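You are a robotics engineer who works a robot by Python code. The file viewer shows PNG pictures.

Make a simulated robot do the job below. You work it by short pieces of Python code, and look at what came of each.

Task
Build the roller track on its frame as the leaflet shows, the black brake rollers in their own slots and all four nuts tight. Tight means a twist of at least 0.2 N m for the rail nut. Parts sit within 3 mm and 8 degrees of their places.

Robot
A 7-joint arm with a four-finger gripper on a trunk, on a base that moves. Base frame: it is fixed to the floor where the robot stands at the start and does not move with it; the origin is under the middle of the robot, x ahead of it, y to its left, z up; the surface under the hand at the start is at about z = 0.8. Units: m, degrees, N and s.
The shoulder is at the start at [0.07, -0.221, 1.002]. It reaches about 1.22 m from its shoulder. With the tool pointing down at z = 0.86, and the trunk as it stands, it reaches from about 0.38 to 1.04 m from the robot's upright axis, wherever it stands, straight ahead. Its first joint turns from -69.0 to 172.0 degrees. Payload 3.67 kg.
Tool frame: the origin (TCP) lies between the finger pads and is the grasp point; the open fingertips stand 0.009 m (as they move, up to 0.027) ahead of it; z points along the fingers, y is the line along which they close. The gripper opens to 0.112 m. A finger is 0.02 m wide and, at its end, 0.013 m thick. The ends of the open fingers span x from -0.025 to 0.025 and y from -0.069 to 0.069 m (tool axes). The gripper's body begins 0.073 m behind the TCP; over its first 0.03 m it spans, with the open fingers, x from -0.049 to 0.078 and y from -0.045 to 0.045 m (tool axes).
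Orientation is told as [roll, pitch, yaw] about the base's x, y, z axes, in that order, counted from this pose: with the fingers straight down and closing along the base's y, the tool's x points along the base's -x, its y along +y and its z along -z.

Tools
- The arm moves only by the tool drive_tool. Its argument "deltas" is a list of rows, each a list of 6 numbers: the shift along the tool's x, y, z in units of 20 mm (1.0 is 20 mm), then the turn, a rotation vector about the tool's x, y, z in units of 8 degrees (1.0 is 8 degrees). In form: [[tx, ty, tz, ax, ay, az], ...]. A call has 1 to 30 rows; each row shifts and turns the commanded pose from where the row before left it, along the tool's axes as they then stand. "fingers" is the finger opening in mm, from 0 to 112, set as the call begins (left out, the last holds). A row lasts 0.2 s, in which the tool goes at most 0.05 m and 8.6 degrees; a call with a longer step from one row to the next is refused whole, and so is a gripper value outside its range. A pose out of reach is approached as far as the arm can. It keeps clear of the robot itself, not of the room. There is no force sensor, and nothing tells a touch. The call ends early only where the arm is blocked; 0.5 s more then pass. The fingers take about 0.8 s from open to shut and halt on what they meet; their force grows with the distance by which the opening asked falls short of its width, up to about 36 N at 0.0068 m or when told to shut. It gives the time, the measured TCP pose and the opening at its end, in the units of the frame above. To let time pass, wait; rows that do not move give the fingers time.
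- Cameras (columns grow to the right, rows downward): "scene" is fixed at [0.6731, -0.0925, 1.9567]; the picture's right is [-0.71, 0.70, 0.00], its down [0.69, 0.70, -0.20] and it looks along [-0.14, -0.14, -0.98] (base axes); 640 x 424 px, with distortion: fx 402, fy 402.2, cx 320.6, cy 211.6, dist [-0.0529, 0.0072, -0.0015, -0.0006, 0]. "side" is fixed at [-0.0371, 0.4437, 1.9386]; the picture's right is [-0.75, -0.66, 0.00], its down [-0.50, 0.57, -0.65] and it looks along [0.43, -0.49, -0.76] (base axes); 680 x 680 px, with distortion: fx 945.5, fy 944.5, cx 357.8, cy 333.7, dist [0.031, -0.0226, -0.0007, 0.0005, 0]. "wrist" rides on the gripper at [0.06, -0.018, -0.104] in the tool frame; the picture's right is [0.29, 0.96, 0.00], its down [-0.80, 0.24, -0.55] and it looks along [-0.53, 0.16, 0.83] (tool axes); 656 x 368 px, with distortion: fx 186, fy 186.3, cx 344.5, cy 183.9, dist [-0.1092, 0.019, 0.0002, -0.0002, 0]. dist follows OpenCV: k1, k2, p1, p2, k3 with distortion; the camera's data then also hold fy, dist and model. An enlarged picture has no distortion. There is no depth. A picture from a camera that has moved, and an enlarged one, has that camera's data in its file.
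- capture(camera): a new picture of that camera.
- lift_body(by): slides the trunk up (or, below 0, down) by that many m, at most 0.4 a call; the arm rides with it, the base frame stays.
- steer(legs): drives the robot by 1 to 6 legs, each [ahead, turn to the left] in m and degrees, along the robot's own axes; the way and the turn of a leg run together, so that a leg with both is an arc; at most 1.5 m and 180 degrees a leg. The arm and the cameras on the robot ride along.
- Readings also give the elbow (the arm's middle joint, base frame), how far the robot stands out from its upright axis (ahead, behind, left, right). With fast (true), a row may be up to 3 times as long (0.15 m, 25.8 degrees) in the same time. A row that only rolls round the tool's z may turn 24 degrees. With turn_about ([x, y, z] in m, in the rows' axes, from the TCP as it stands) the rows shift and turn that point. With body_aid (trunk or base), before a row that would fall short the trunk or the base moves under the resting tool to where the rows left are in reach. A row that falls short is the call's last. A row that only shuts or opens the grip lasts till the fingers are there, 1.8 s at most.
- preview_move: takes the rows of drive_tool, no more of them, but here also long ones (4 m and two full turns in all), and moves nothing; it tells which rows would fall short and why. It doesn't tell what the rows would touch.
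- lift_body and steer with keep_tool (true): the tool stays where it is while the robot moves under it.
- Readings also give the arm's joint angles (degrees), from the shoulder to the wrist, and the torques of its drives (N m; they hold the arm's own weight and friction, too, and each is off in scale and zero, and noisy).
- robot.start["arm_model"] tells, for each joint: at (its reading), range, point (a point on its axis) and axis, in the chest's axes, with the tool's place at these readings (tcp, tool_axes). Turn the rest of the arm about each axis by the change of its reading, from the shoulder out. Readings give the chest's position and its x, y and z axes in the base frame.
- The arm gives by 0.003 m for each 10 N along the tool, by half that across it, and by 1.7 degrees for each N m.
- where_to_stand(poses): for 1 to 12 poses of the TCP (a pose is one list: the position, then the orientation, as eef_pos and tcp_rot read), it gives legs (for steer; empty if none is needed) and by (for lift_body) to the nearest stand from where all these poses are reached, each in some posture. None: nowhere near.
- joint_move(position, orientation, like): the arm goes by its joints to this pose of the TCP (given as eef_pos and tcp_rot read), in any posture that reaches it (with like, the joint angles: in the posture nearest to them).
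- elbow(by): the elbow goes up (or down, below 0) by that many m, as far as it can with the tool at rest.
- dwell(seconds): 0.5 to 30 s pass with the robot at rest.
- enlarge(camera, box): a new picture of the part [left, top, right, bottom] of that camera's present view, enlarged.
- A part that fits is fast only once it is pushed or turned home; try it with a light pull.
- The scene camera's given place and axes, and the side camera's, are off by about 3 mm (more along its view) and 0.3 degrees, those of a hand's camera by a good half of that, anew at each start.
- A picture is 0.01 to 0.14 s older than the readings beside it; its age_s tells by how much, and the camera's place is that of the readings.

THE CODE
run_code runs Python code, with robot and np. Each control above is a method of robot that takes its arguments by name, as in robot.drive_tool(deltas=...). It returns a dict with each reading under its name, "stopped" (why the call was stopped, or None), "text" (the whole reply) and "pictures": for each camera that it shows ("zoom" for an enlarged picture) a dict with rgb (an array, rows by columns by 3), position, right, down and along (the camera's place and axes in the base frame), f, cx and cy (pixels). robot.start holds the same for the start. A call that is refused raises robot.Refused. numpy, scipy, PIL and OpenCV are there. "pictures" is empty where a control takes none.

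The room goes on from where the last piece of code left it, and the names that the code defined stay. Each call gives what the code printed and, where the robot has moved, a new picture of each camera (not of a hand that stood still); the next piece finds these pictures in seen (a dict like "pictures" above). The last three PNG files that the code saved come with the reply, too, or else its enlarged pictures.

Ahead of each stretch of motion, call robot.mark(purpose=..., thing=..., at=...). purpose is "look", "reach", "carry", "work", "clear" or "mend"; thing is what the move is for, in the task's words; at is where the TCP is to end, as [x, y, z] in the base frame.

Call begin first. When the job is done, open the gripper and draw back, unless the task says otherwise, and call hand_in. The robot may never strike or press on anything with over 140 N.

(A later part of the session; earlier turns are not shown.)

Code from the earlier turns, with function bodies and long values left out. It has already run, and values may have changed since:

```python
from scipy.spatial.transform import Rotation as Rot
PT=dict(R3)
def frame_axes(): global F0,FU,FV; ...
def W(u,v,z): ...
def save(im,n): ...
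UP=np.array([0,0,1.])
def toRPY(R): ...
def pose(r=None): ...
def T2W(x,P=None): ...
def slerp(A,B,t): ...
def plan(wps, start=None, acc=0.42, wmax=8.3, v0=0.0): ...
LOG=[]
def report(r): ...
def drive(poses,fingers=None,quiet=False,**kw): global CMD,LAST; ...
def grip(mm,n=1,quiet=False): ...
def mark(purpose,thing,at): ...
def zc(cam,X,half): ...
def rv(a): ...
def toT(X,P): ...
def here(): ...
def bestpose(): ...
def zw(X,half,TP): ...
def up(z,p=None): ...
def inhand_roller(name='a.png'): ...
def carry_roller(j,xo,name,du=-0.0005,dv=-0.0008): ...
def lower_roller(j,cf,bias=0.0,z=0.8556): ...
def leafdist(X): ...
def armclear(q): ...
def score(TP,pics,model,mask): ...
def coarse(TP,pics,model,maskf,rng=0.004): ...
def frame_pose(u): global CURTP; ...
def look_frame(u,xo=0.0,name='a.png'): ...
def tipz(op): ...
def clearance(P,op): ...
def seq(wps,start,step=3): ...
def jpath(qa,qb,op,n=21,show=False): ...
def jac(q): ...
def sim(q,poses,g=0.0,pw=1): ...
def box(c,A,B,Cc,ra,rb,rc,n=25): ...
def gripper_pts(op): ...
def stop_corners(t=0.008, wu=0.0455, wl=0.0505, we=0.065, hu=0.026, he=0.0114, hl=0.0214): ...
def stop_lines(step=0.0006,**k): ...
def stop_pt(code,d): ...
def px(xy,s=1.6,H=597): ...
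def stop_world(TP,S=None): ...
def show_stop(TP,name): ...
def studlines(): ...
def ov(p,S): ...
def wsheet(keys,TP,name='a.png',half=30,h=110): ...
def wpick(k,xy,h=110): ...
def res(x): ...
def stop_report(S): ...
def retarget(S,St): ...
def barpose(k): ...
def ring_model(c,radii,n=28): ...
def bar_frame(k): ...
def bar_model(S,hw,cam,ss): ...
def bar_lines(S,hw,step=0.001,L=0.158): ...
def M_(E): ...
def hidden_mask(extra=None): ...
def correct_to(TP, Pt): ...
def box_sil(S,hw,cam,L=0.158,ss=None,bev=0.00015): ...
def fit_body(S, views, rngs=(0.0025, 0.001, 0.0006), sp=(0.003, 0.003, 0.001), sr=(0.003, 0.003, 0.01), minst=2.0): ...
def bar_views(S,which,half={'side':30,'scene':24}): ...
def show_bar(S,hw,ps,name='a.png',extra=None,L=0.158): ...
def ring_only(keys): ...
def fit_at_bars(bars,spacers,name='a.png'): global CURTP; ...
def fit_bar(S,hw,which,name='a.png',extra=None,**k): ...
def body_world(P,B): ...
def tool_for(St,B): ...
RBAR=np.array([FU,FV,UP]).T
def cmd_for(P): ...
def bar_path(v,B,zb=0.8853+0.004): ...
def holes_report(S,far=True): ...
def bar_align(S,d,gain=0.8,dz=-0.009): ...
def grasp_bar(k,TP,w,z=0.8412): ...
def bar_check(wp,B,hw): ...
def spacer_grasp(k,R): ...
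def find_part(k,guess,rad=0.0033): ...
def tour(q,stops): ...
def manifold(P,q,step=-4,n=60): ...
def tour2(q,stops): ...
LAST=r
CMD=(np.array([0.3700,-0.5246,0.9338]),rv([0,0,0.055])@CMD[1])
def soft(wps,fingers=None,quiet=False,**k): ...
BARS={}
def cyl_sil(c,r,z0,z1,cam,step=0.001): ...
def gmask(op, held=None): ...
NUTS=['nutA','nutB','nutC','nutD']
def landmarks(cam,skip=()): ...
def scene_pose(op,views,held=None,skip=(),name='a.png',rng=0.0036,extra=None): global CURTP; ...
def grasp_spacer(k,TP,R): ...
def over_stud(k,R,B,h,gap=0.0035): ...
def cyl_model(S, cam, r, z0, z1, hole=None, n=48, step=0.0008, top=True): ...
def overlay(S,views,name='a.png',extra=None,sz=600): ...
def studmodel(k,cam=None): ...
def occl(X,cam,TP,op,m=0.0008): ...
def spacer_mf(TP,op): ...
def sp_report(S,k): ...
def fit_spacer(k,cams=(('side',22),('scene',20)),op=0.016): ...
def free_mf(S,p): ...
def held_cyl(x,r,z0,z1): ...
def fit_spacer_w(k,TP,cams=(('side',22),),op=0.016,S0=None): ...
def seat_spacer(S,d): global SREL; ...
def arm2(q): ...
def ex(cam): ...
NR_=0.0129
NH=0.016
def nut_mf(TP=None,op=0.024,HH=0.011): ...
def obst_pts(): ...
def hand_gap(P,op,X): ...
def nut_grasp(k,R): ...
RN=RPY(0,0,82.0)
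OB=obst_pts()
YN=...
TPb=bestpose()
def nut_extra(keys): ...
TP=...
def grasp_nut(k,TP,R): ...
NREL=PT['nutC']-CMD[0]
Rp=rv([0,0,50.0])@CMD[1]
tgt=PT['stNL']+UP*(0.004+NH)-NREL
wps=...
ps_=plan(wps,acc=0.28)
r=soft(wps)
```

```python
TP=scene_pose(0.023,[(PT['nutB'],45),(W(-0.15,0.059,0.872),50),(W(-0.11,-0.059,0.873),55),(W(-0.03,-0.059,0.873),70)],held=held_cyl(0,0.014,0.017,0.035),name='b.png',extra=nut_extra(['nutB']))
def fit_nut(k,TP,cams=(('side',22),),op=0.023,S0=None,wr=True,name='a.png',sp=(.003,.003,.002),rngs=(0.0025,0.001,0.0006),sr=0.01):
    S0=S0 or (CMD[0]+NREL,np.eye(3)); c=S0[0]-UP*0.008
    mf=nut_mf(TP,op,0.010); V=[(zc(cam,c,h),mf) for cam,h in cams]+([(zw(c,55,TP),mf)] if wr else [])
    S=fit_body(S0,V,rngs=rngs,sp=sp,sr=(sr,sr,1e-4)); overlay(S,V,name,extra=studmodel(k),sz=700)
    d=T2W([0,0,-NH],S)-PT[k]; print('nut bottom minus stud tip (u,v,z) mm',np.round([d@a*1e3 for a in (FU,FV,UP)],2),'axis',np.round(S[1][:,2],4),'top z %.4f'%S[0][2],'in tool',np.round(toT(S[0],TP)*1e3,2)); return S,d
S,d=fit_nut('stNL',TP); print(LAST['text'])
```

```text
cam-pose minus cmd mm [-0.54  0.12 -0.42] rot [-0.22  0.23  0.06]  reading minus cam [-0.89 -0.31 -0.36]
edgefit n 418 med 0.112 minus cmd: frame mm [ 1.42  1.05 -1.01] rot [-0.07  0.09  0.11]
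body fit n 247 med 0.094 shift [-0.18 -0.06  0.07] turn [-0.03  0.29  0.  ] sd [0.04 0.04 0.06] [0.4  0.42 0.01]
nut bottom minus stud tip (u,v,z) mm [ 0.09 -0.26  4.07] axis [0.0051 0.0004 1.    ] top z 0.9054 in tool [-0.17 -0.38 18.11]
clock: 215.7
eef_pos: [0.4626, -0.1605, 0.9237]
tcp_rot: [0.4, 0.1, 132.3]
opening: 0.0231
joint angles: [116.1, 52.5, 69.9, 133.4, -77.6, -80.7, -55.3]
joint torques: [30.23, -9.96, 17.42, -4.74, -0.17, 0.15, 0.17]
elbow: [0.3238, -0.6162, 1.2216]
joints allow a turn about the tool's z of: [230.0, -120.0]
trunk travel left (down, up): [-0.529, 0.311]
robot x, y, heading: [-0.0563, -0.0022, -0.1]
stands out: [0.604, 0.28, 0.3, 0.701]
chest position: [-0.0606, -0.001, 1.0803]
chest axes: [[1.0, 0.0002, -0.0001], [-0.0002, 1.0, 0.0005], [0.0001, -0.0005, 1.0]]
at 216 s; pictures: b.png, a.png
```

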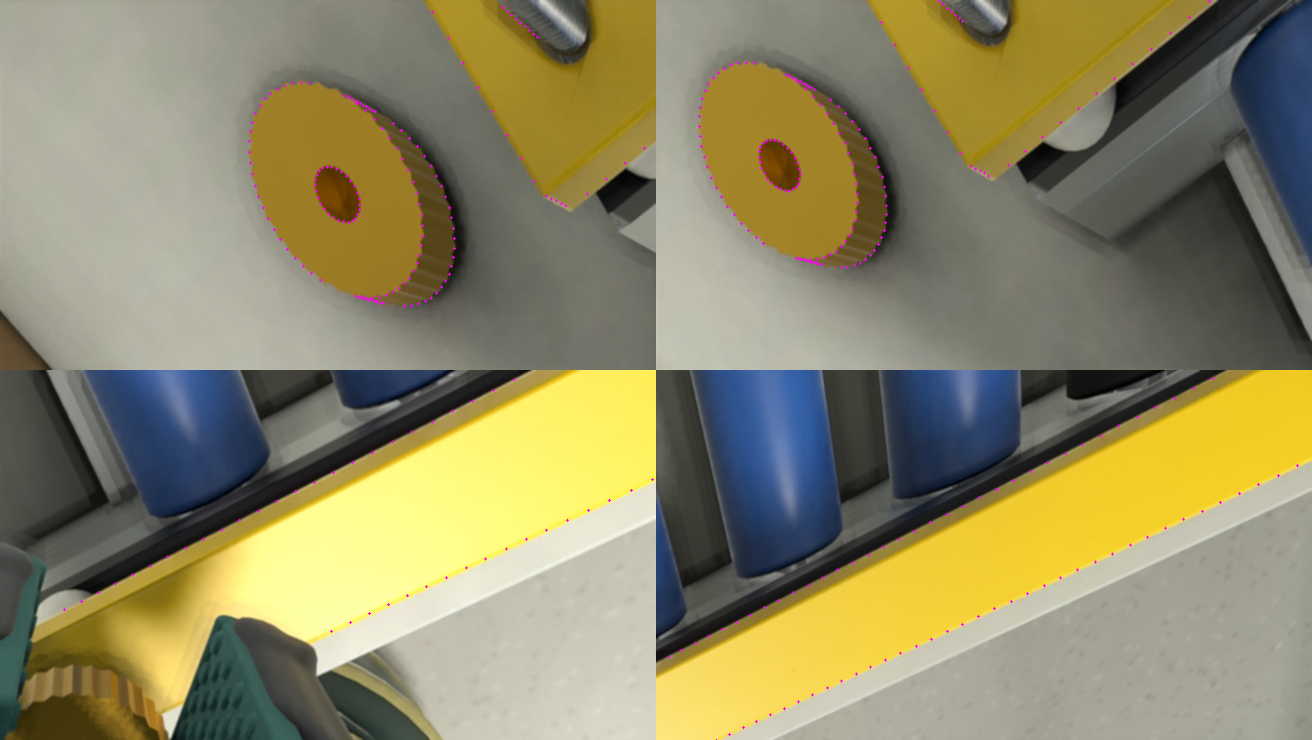

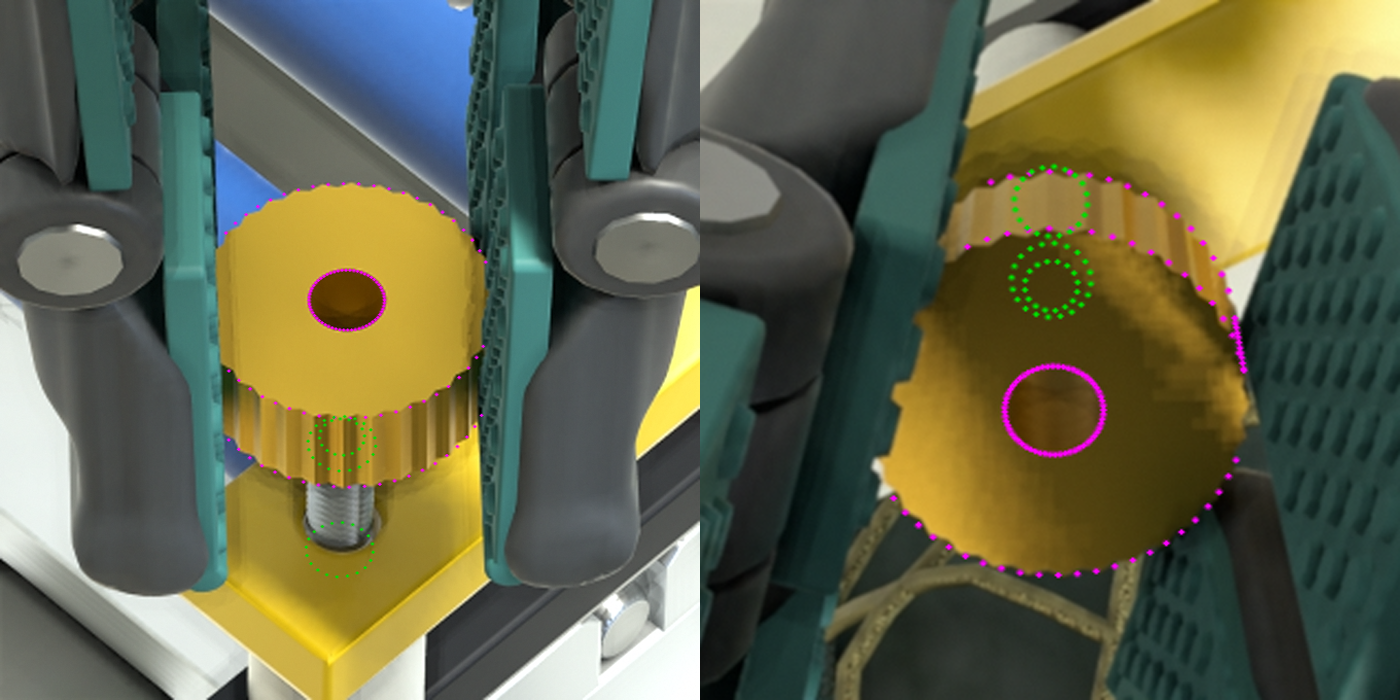

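```python
def upright(TP):
    # commanded orientation that makes the measured tool axis vertical
    z=TP[1][:,2]; w=np.cross(z,-UP); return Rot.from_rotvec(w).as_matrix()@CMD[1]
NREL=S[0]-CMD[0]; TPo=(TP[0]-CMD[0],TP[1]@CMD[1].T)
Ru=upright(TP); sh=TP[1]@np.array([0,0,0.034])-np.array([0,0,-0.034])
p0=CMD[0]-np.r_[d[:2],0]+np.r_[sh[:2],0]
print(np.round(sh*1e3,2),toRPY(Ru))
r=soft([(p0-UP*0.002,Ru,0.0005,0.0025),(p0-UP*(d[2]+0.003),None,0,0.0025)])
```

```text
[-0.16 -0.15  0.  ] [ -0.1146   0.0089 132.1088]
t 217.0 pos [ 0.4639 -0.16    0.9169] err mm [-0.2  0.4 -0.5] rot err [-0.07  0.09  0.19] open 0.0231 stopped None
   q [115.7, 52.7, 69.4, 133.7, -78.7, -79.8, -55.1] tau [30.7, -9.56, 17.57, -4.25, -0.2, 0.15, 0.18]
at 217 s; pictures: scene, wrist, side
```

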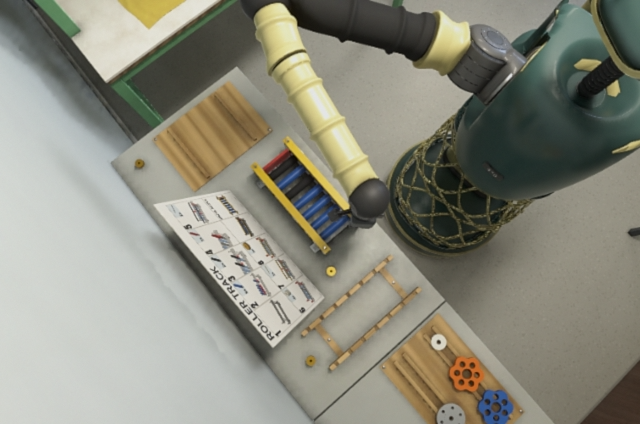

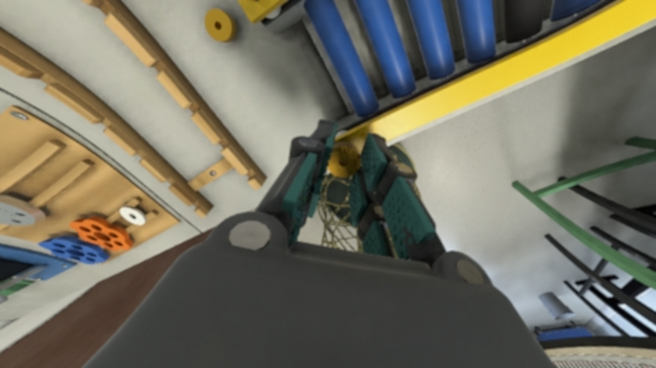

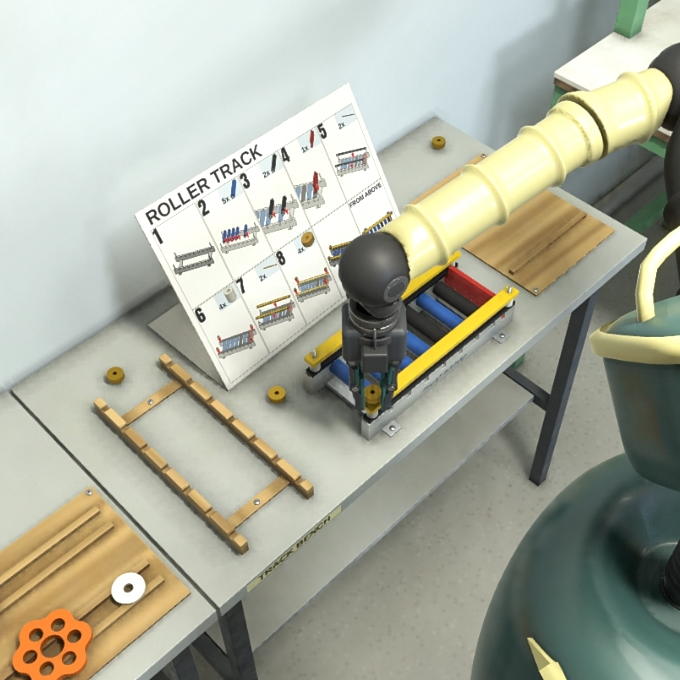

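```python
def look_nut(k,views,skip_nuts=(),op=0.023,cams=(('side',22),),**kw):
    global TP
    TP=scene_pose(op,views,held=held_cyl(0,0.014,0.017,0.035),name='b.png',extra=nut_extra(NUTS))
    return fit_nut(k,TP,cams=cams,op=op,**kw)
VNL=[(PT['nutB'],45),(W(-0.15,0.059,0.872),50),(W(-0.11,-0.059,0.873),55),(W(-0.03,-0.059,0.873),70)]
S,d=look_nut('stNL',VNL)
```

```text
cam-pose minus cmd mm [-0.97  0.87 -0.63] rot [-0.09  0.19  0.22]  reading minus cam [ 0.74 -0.48  0.12]
edgefit n 401 med 0.121 minus cmd: frame mm [ 1.29  1.33 -0.6 ] rot [0.01 0.08 0.15]
body fit n 251 med 0.078 shift [ 0.19  0.36 -0.05] turn [0.05 0.28 0.  ] sd [0.04 0.04 0.06] [0.41 0.42 0.01]
nut bottom minus stud tip (u,v,z) mm [-0.23  0.02 -3.05] axis [ 0.0048 -0.0009  1.    ] top z 0.8982 in tool [-0.4  -0.34 18.56]
at 217 s; pictures: b.png, a.png
```

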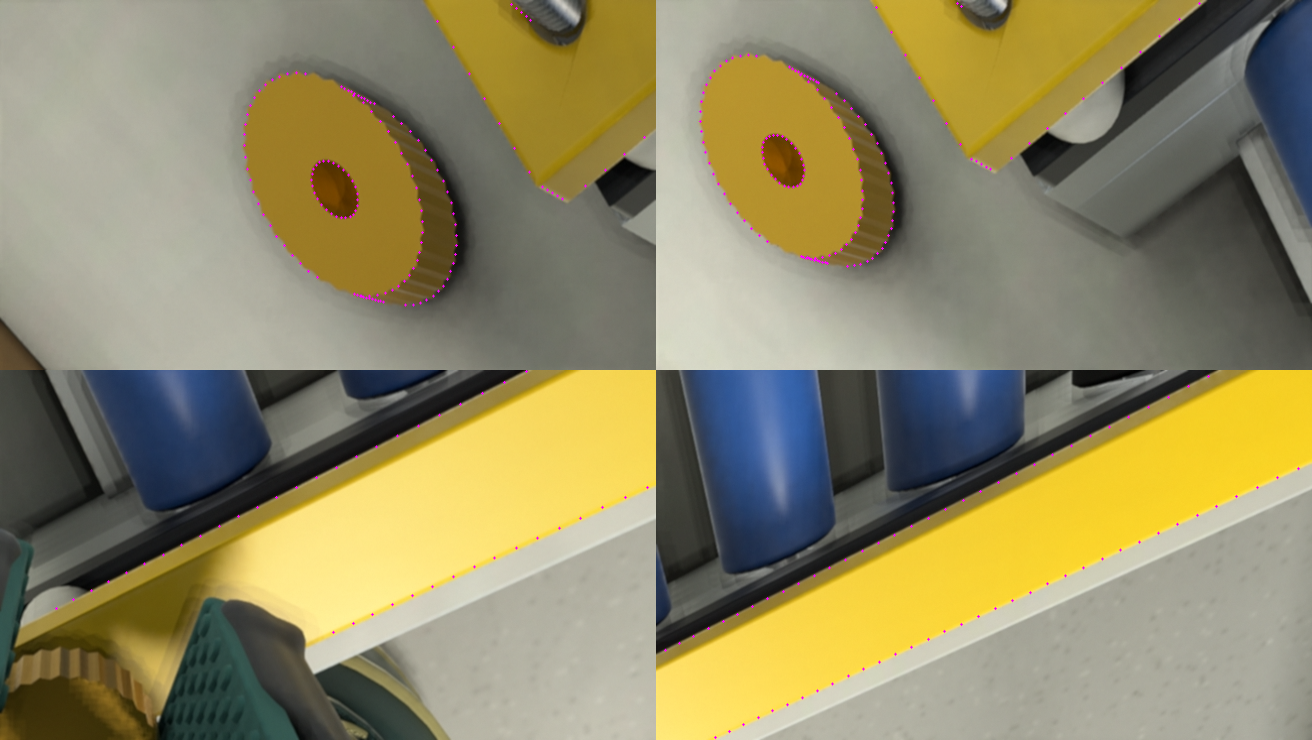

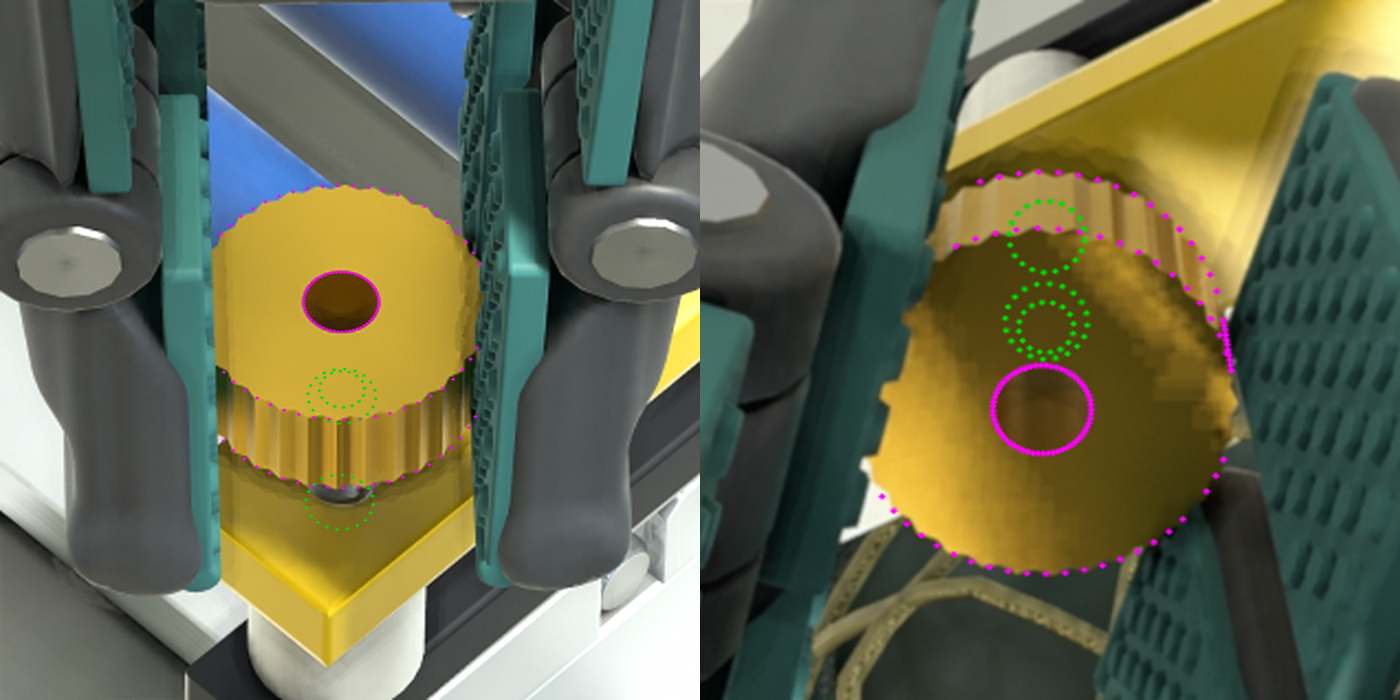

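```python
NREL=S[0]-CMD[0]
r=soft([(CMD[0]-UP*0.005,None,0,0.002)])
```

```text
t 217.8 pos [ 0.4645 -0.1612  0.912 ] err mm [ 0.4 -0.8 -0.4] rot err [-0.21  0.1   0.19] open 0.0231 stopped None
   q [115.5, 52.6, 69.0, 133.8, -79.3, -79.5, -54.9] tau [31.07, -10.83, 18.88, -3.89, 0.12, 0.58, 0.26]
at 218 s; pictures: scene, wrist, side
```

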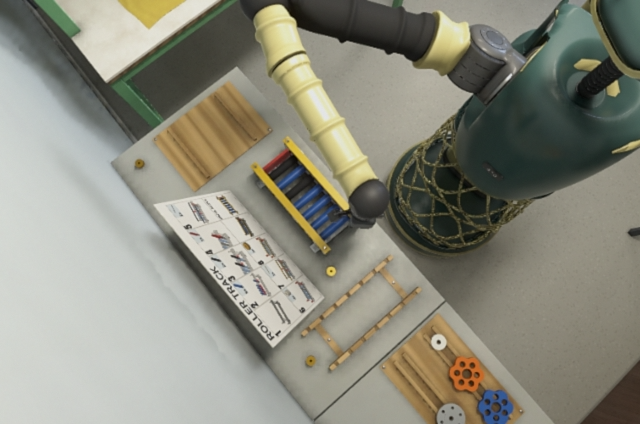

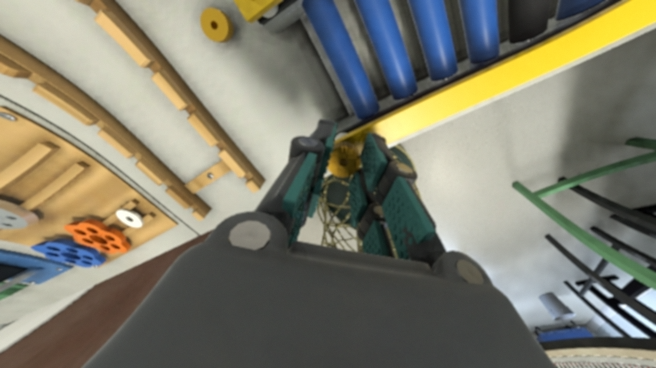

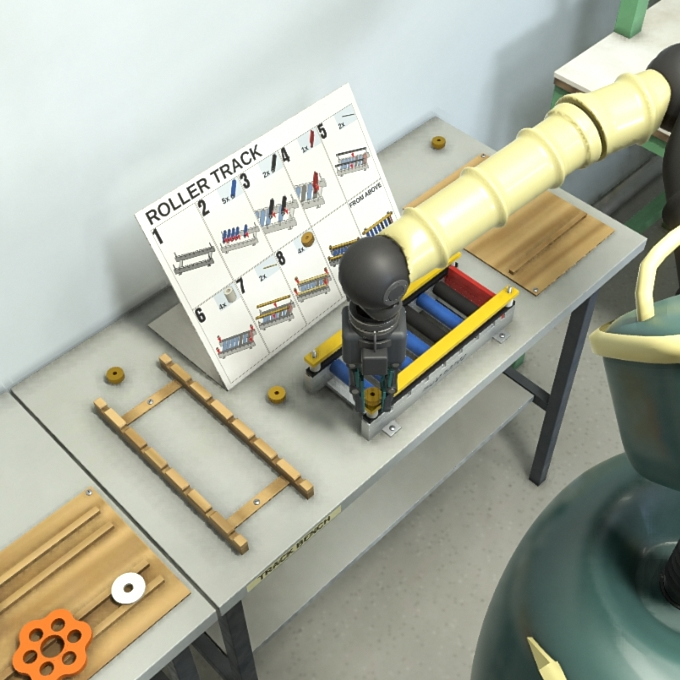

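```python
S,d=look_nut('stNL',VNL); print((S[0]-CMD[0]-NREL)*1e3)
```

```text
cam-pose minus cmd mm [-0.38 -0.83 -0.48] rot [-0.13  0.06  0.13]  reading minus cam [0.75 0.02 0.06]
edgefit n 392 med 0.113 minus cmd: frame mm [ 1.75  1.46 -1.05] rot [-0.07  0.05  0.11]
body fit n 251 med 0.091 shift [ 0.09 -0.55 -0.6 ] turn [ 0.11  0.06 -0.  ] sd [0.04 0.04 0.06] [0.41 0.42 0.01]
nut bottom minus stud tip (u,v,z) mm [ 0.29  0.21 -8.65] axis [ 0.001  -0.0019  1.    ] top z 0.8926 in tool [-0.37 -0.29 18.72]
[ 0.0927 -0.5478 -0.5994]
at 218 s; pictures: b.png, a.png
```

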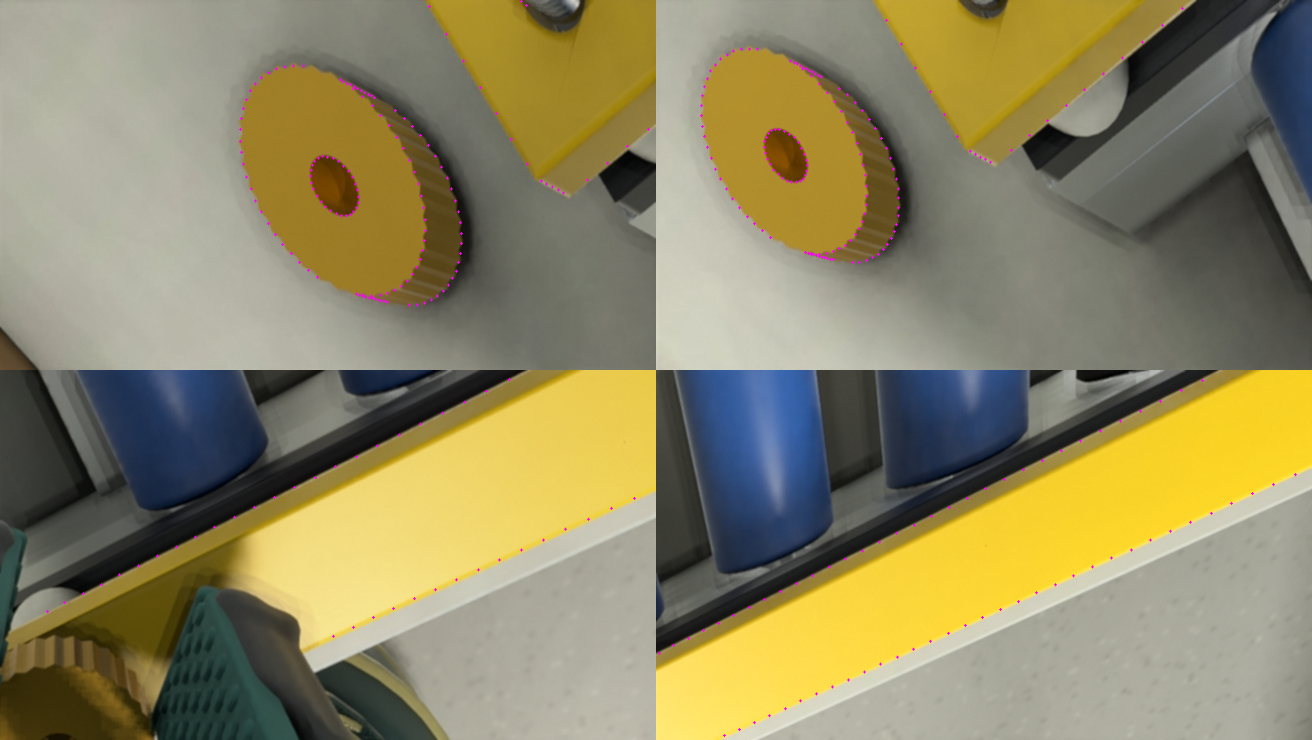

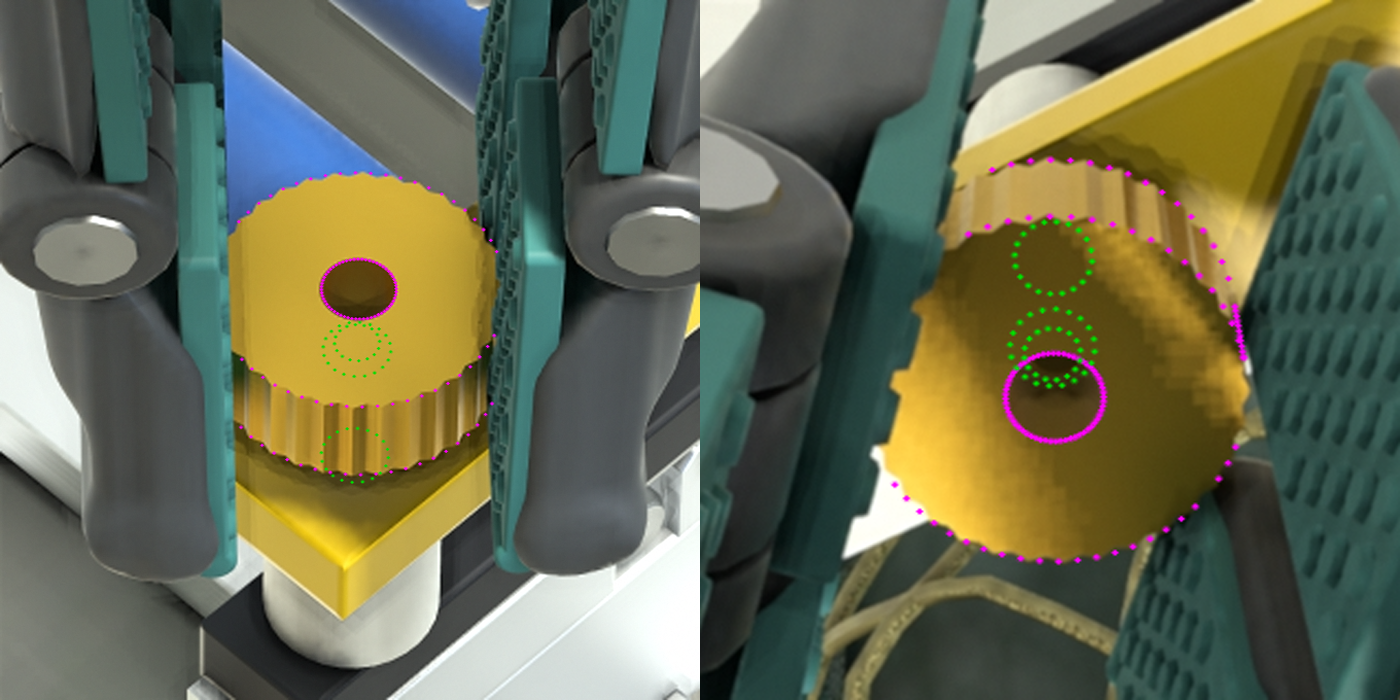

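```python
NREL=S[0]-CMD[0]
r=drive([(CMD[0]-UP*0.001,CMD[1]),(CMD[0]-UP*0.002,CMD[1])])
```

```text
t 218.2 pos [ 0.4645 -0.1611  0.912 ] err mm [ 0.4 -0.7  1.6] rot err [-0.21  0.1   0.19] open 0.0231 stopped None
   q [115.4, 52.5, 68.9, 133.7, -79.3, -79.5, -54.9] tau [29.27, -10.49, 16.56, -3.71, -0.18, 1.02, 0.17]
at 218 s; pictures: scene, wrist, side
```

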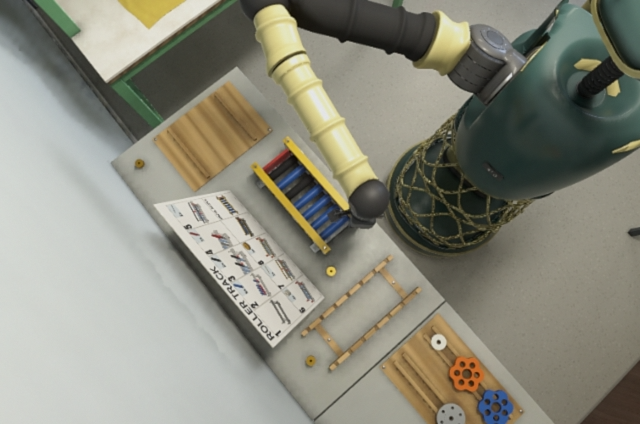

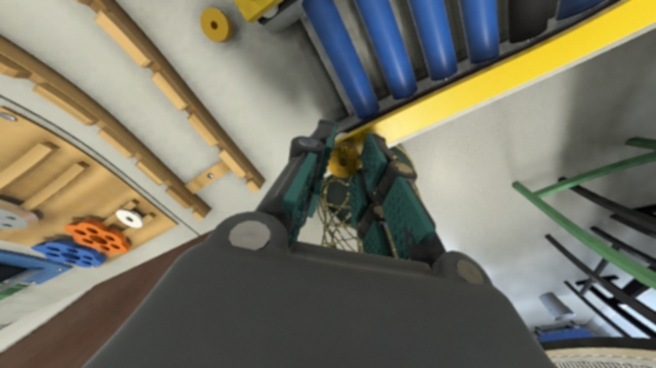

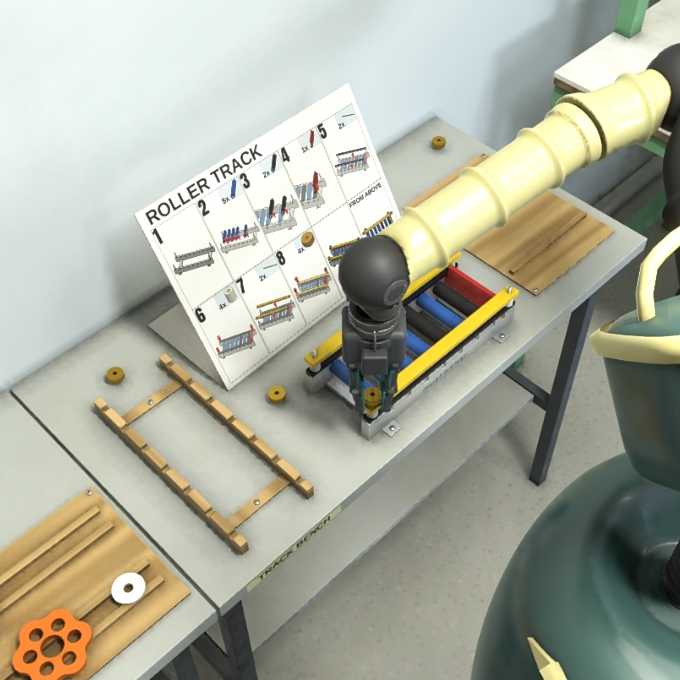

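```python
def roll(deg,fingers=None,pre=(),quiet=False,step=23.9,post=()):
    # pure rolls about the tool's z (positive = clockwise from above); pre/post: extra rows
    global CMD,LAST
    n=max(1,int(np.ceil(abs(deg)/step+ (1 if abs(deg)>2*step else 0)-1e-9)))
    w=np.ones(n)
    if abs(deg)>2*step: w[0]=w[-1]=0.5
    a=deg*w/w.sum()
    rows=[list(map(float,p)) for p in pre]+[[0.,0.,0.,0.,0.,float(x)/8] for x in a]+[list(map(float,p)) for p in post]
    kw=dict(deltas=rows)
    if fingers is not None: kw['fingers']=float(fingers)
    r=robot.drive_tool(**kw); LAST=r; p,R=CMD
    for x in rows: p=p+R@np.array(x[:3])*0.02; R=R@Rot.from_rotvec(np.radians(np.array(x[3:])*8)).as_matrix()
    CMD=(p,R); LOG.append((CMD,{k:v for k,v in r.items() if k!='pictures'}))
    if r['stopped'] or 'short' in r['text']: print(r['text']); raise RuntimeError('stopped')
    if not quiet: report(r)
    return r
mark('work','nut',up(CMD[0][2]-0.002))
r=roll(210.0)
```

```text
t 220.8 pos [ 0.4639 -0.1609  0.9116] err mm [-0.2 -0.5  1.2] rot err [-0.42 -0.19 -0.41] open 0.0231 stopped None
   q [125.7, 49.2, 57.1, 133.9, -76.6, -71.9, 154.1] tau [28.46, -11.73, 15.75, -2.85, 0.43, 0.62, 0.07]
at 221 s; pictures: scene, wrist, side
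```

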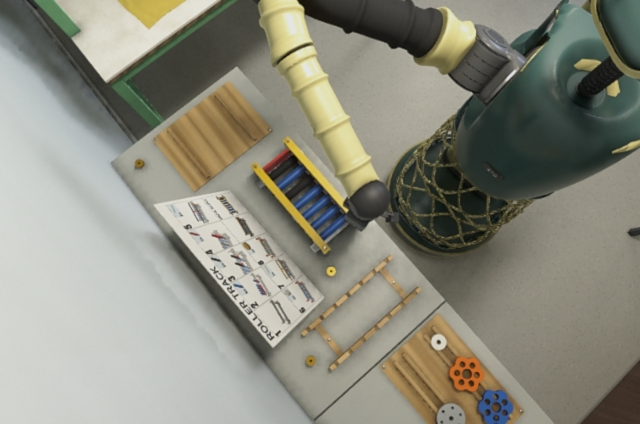

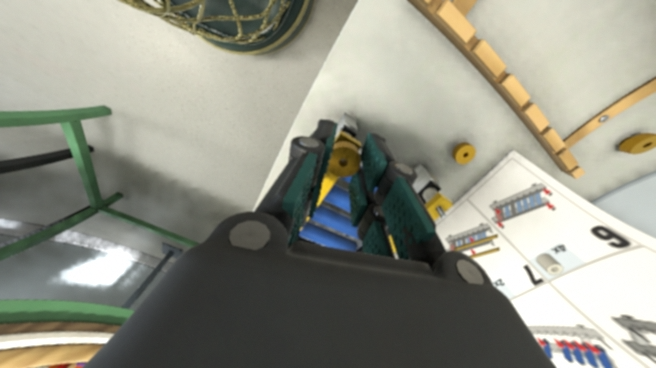

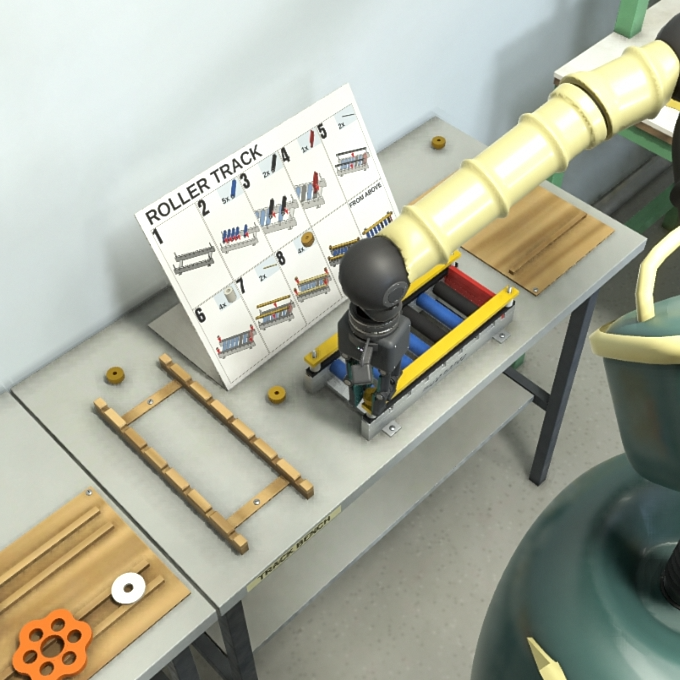

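```python
def nut_height(k,z0,op,TP=None,cams=(('side',22),),name='a.png'):
    # the nut is on its stud: fit only its height, from the fixed cameras
    TP=TP or (CMD[0]+TPo[0],CMD[1]); S0=(up(z0,PT[k])+OFFN.get(k,0),np.eye(3)); mf=nut_mf(TP,op,0.010); V=[(zc(cam,S0[0]-UP*.008,h),mf) for cam,h in cams]
    S=fit_body(S0,V,rngs=(0.0015,0.0008,0.0006),sp=(.00003,.00003,.003),sr=(1e-4,1e-4,1e-4)); overlay(S,V,name,extra=studmodel(k),sz=600); print(k,'nut top z %.5f'%S[0][2],'gap to the bar %.2f mm'%((S[0][2]-NH-0.8732)*1e3)); return S[0][2]
OFFN={'stNL':FU*0.0003+FV*0.0002}
z=nut_height('stNL',0.892,0.023); print(LAST['text'])
```

```text
body fit n 75 med 0.122 shift [0.01 0.   0.07] turn [0. 0. 0.] sd [0.03 0.03 0.11] [0.01 0.01 0.01]
stNL nut top z 0.89207 gap to the bar 2.87 mm
clock: 220.8
eef_pos: [0.4639, -0.1609, 0.9116]
tcp_rot: [0.2, -0.4, -78.3]
opening: 0.0231
joint angles: [125.7, 49.2, 57.1, 133.9, -76.6, -71.9, 154.1]
joint torques: [28.46, -11.73, 15.75, -2.85, 0.43, 0.62, 0.07]
elbow: [0.3142, -0.5958, 1.2737]
joints allow a turn about the tool's z of: [20.0, -320.0]
trunk travel left (down, up): [-0.529, 0.311]
robot x, y, heading: [-0.0563, -0.0022, -0.1]
stands out: [0.577, 0.28, 0.3, 0.688]
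chest position: [-0.0601, 0.0001, 1.0808]
chest axes: [[1.0, 0.0003, -0.0002], [-0.0003, 1.0, 0.0006], [0.0002, -0.0006, 1.0]]
at 221 s; pictures: a.png
```

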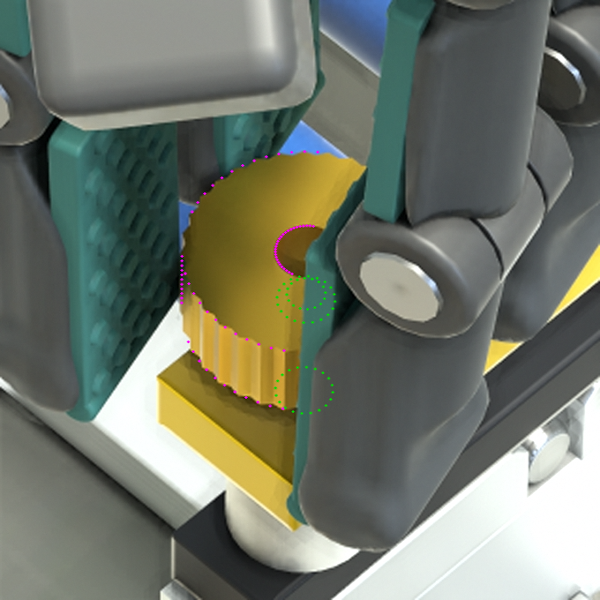

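```python
Z6=[[0,0,0,0,0,0]]
def stroke(deg,back=None,close=18.5,quiet=False):
    roll(-(back or deg),33,pre=Z6,quiet=True); q=LAST['joint angles'][6]; e=(pose(LAST)[0]-CMD[0])*1e3
    r=roll(deg,close,pre=Z6,quiet=quiet); print('   wound back to q7',q,'err',np.round(e,1)); return r
TURN=210
r=stroke(315); TURN+=315
z=nut_height('stNL',0.8912,0.023)
```

```text
t 228.5 pos [ 0.4627 -0.1612  0.9097] err mm [-1.4 -0.8 -0.7] rot err [-0.44 -0.09 -0.01] open 0.024 stopped None
   q [125.5, 49.2, 57.1, 133.9, -76.7, -71.9, 153.9] tau [30.89, -11.8, 17.97, -3.49, 0.68, 0.46, 0.09]
   wound back to q7 -159.3 err [-1.3  0.5 -0.9]
body fit n 74 med 0.125 shift [ 0.01  0.01 -0.02] turn [ 0. -0.  0.] sd [0.03 0.03 0.12] [0.01 0.01 0.01]
stNL nut top z 0.89118 gap to the bar 1.98 mm
at 229 s; pictures: scene, wrist, side, a.png
```

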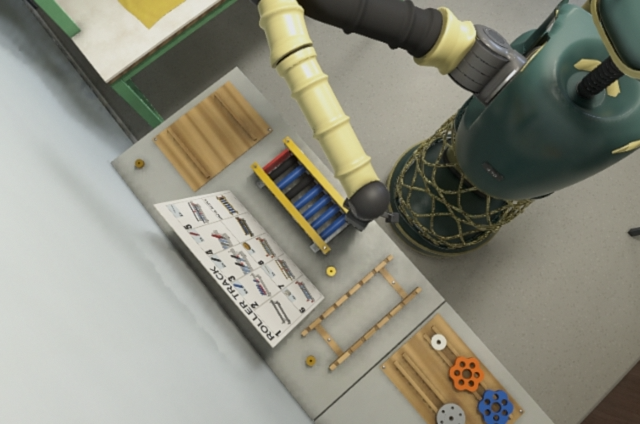

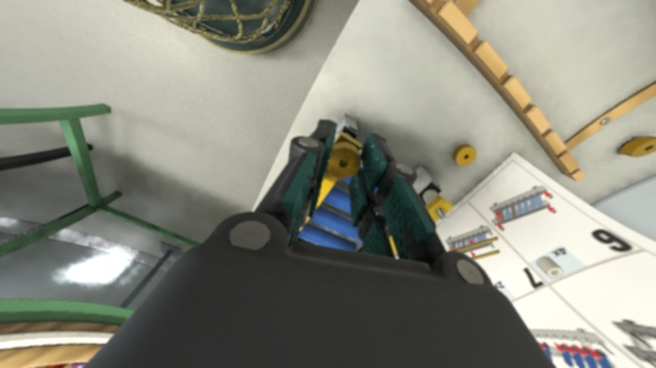

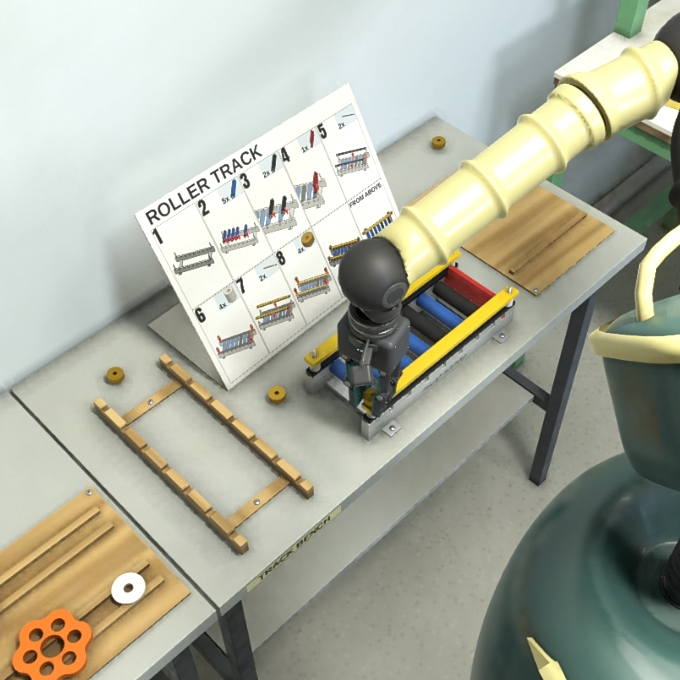

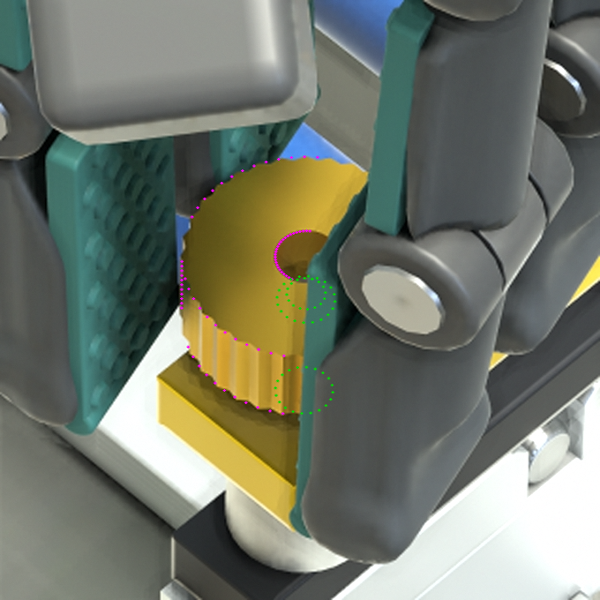

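```python
r=stroke(315); TURN+=315
z=nut_height('stNL',0.8903,0.023)
```

```text
t 236.2 pos [ 0.4642 -0.1615  0.9087] err mm [ 0.1 -1.1 -1.7] rot err [-0.34 -0.07  0.09] open 0.0231 stopped None
   q [125.2, 49.2, 57.1, 133.9, -77.0, -71.8, 154.0] tau [30.87, -11.06, 17.78, -3.7, 0.23, 0.75, 0.05]
   wound back to q7 -159.4 err [ 0.1 -1.6 -0.3]
body fit n 73 med 0.123 shift [0.01 0.01 0.01] turn [ 0. -0.  0.] sd [0.03 0.03 0.12] [0.01 0.01 0.01]
stNL nut top z 0.89031 gap to the bar 1.11 mm
at 236 s; pictures: scene, wrist, side, a.png
```

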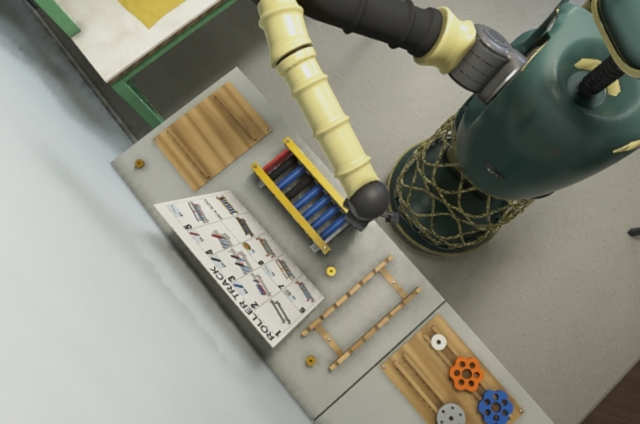

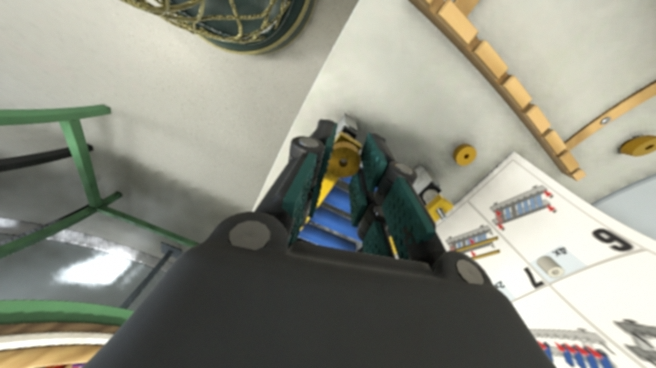

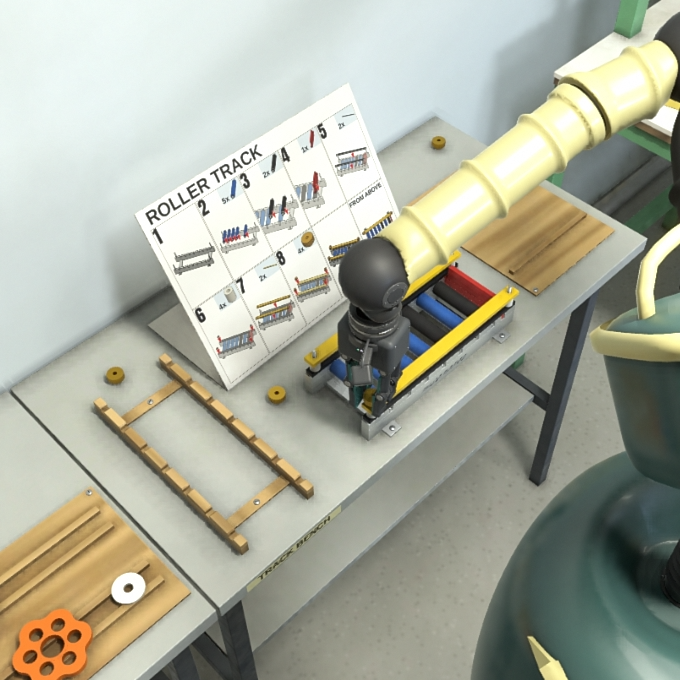

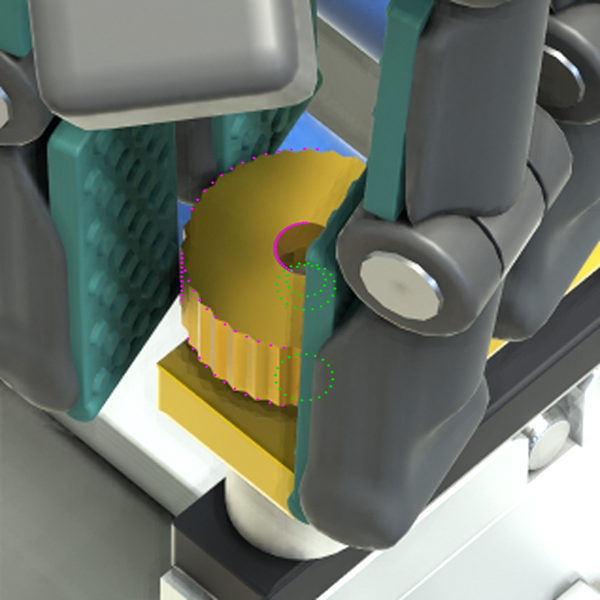

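```python
def tw(r=None):
    r=r or LAST; lag=-np.degrees(Rot.from_matrix(CMD[1].T@pose(r)[1]).as_rotvec())[2]
    return r['joint torques'][6],round(float(lag),2)
r=stroke(215,back=315,quiet=True); TURN+=215; print(TURN,tw(),r['joint angles'][6],r['opening'])
for a in (47.5,47.5):
    if abs(tw()[0]-0.1)>0.25: break
    r=roll(a,quiet=True); TURN+=a; print(TURN,tw(),r['joint angles'][6],r['opening'])
report(r)
z=nut_height('stNL',0.8895,0.023)
```

```text
wound back to q7 -159.6 err [ 0.5 -0.3 -0.4]
1055 (0.07, -0.21) 55.0 0.0238
1102.5 (0.11, -0.01) 102.1 0.0238
1150.0 (0.03, -0.11) 149.2 0.0238
t 244.8 pos [ 0.4642 -0.1613  0.91  ] err mm [ 0.1 -0.9 -0.4] rot err [-0.42 -0.12 -0.11] open 0.0238 stopped None
   q [124.8, 49.4, 57.6, 133.9, -77.1, -72.1, 149.2] tau [31.07, -11.12, 17.88, -3.97, 0.24, 0.53, 0.03]
body fit n 83 med 0.109 shift [ 0.01  0.01 -0.05] turn [0. 0. 0.] sd [0.03 0.03 0.1 ] [0.01 0.01 0.01]
stNL nut top z 0.88945 gap to the bar 0.25 mm
at 245 s; pictures: scene, wrist, side, a.png
```

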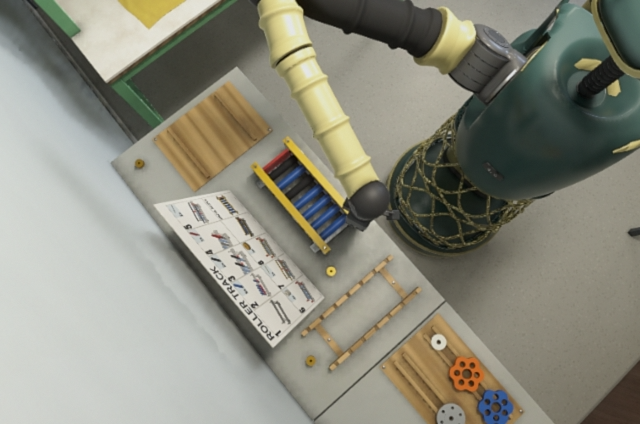

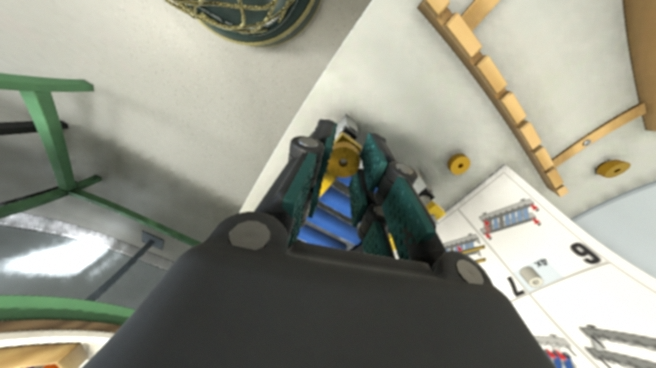

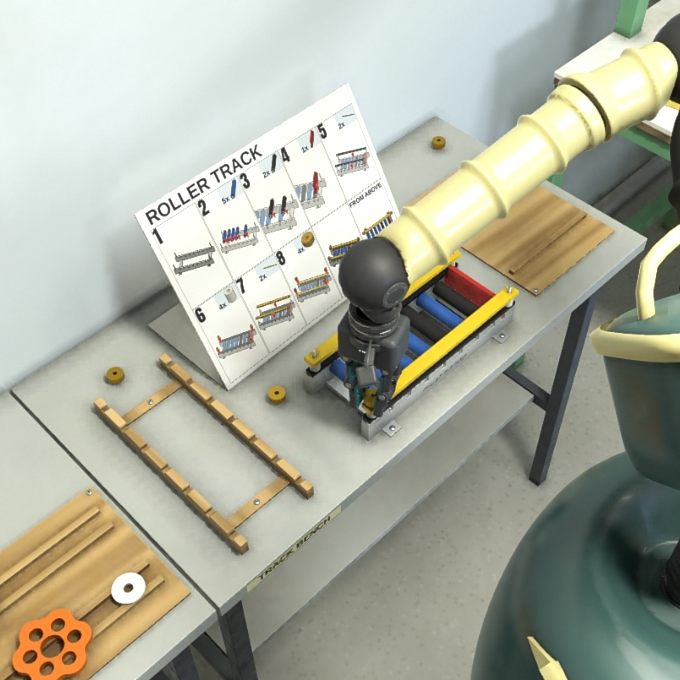

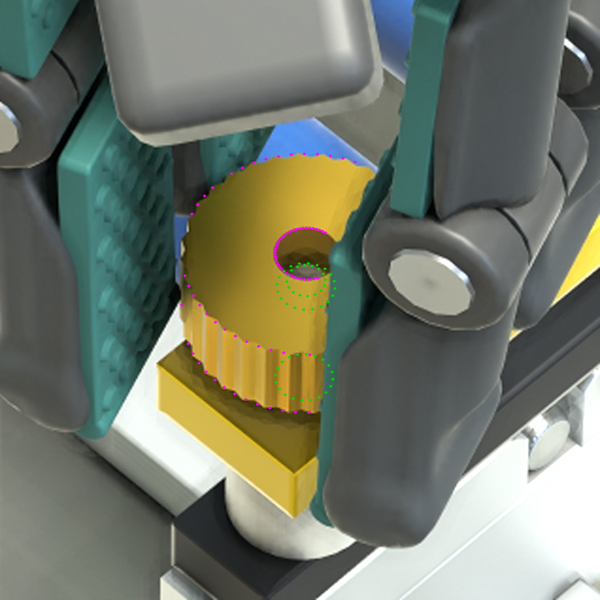

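```python
r=stroke(47.5,back=270,quiet=True); TURN+=47.5; print(TURN,tw(),r['joint angles'][6],r['opening'])
while abs(tw()[0]-0.08)<0.16 and LAST['joint angles'][6]<135:
    r=roll(23.9,quiet=True); TURN+=23.9; print(round(TURN),tw(),r['joint angles'][6],r['opening'])
report(r)
```

```text
wound back to q7 -119.6 err [0.1 0.1 0.8]
1197.5 (0.08, -0.01) -72.0 0.0236
1221 (0.12, 0.09) -48.3 0.0236
1245 (0.11, 0.09) -24.3 0.0236
1269 (0.04, -0.01) -0.5 0.0236
1293 (-0.02, -0.11) 23.3 0.0236
1317 (0.23, 0.09) 46.9 0.0236
1341 (0.17, 0.09) 70.4 0.0236
1365 (0.18, 0.09) 94.3 0.0236
1389 (0.12, 0.19) 117.7 0.0236
1413 (0.2, -0.01) 141.5 0.0236
t 255.2 pos [ 0.4638 -0.1612  0.9081] err mm [-0.3 -0.8 -2.3] rot err [-0.21 -0.08 -0.01] open 0.0236 stopped None
   q [124.8, 49.7, 57.9, 133.9, -76.9, -72.3, 141.5] tau [31.48, -10.91, 17.44, -5.94, -0.25, -0.4, 0.2]
at 255 s; pictures: scene, wrist, side
```

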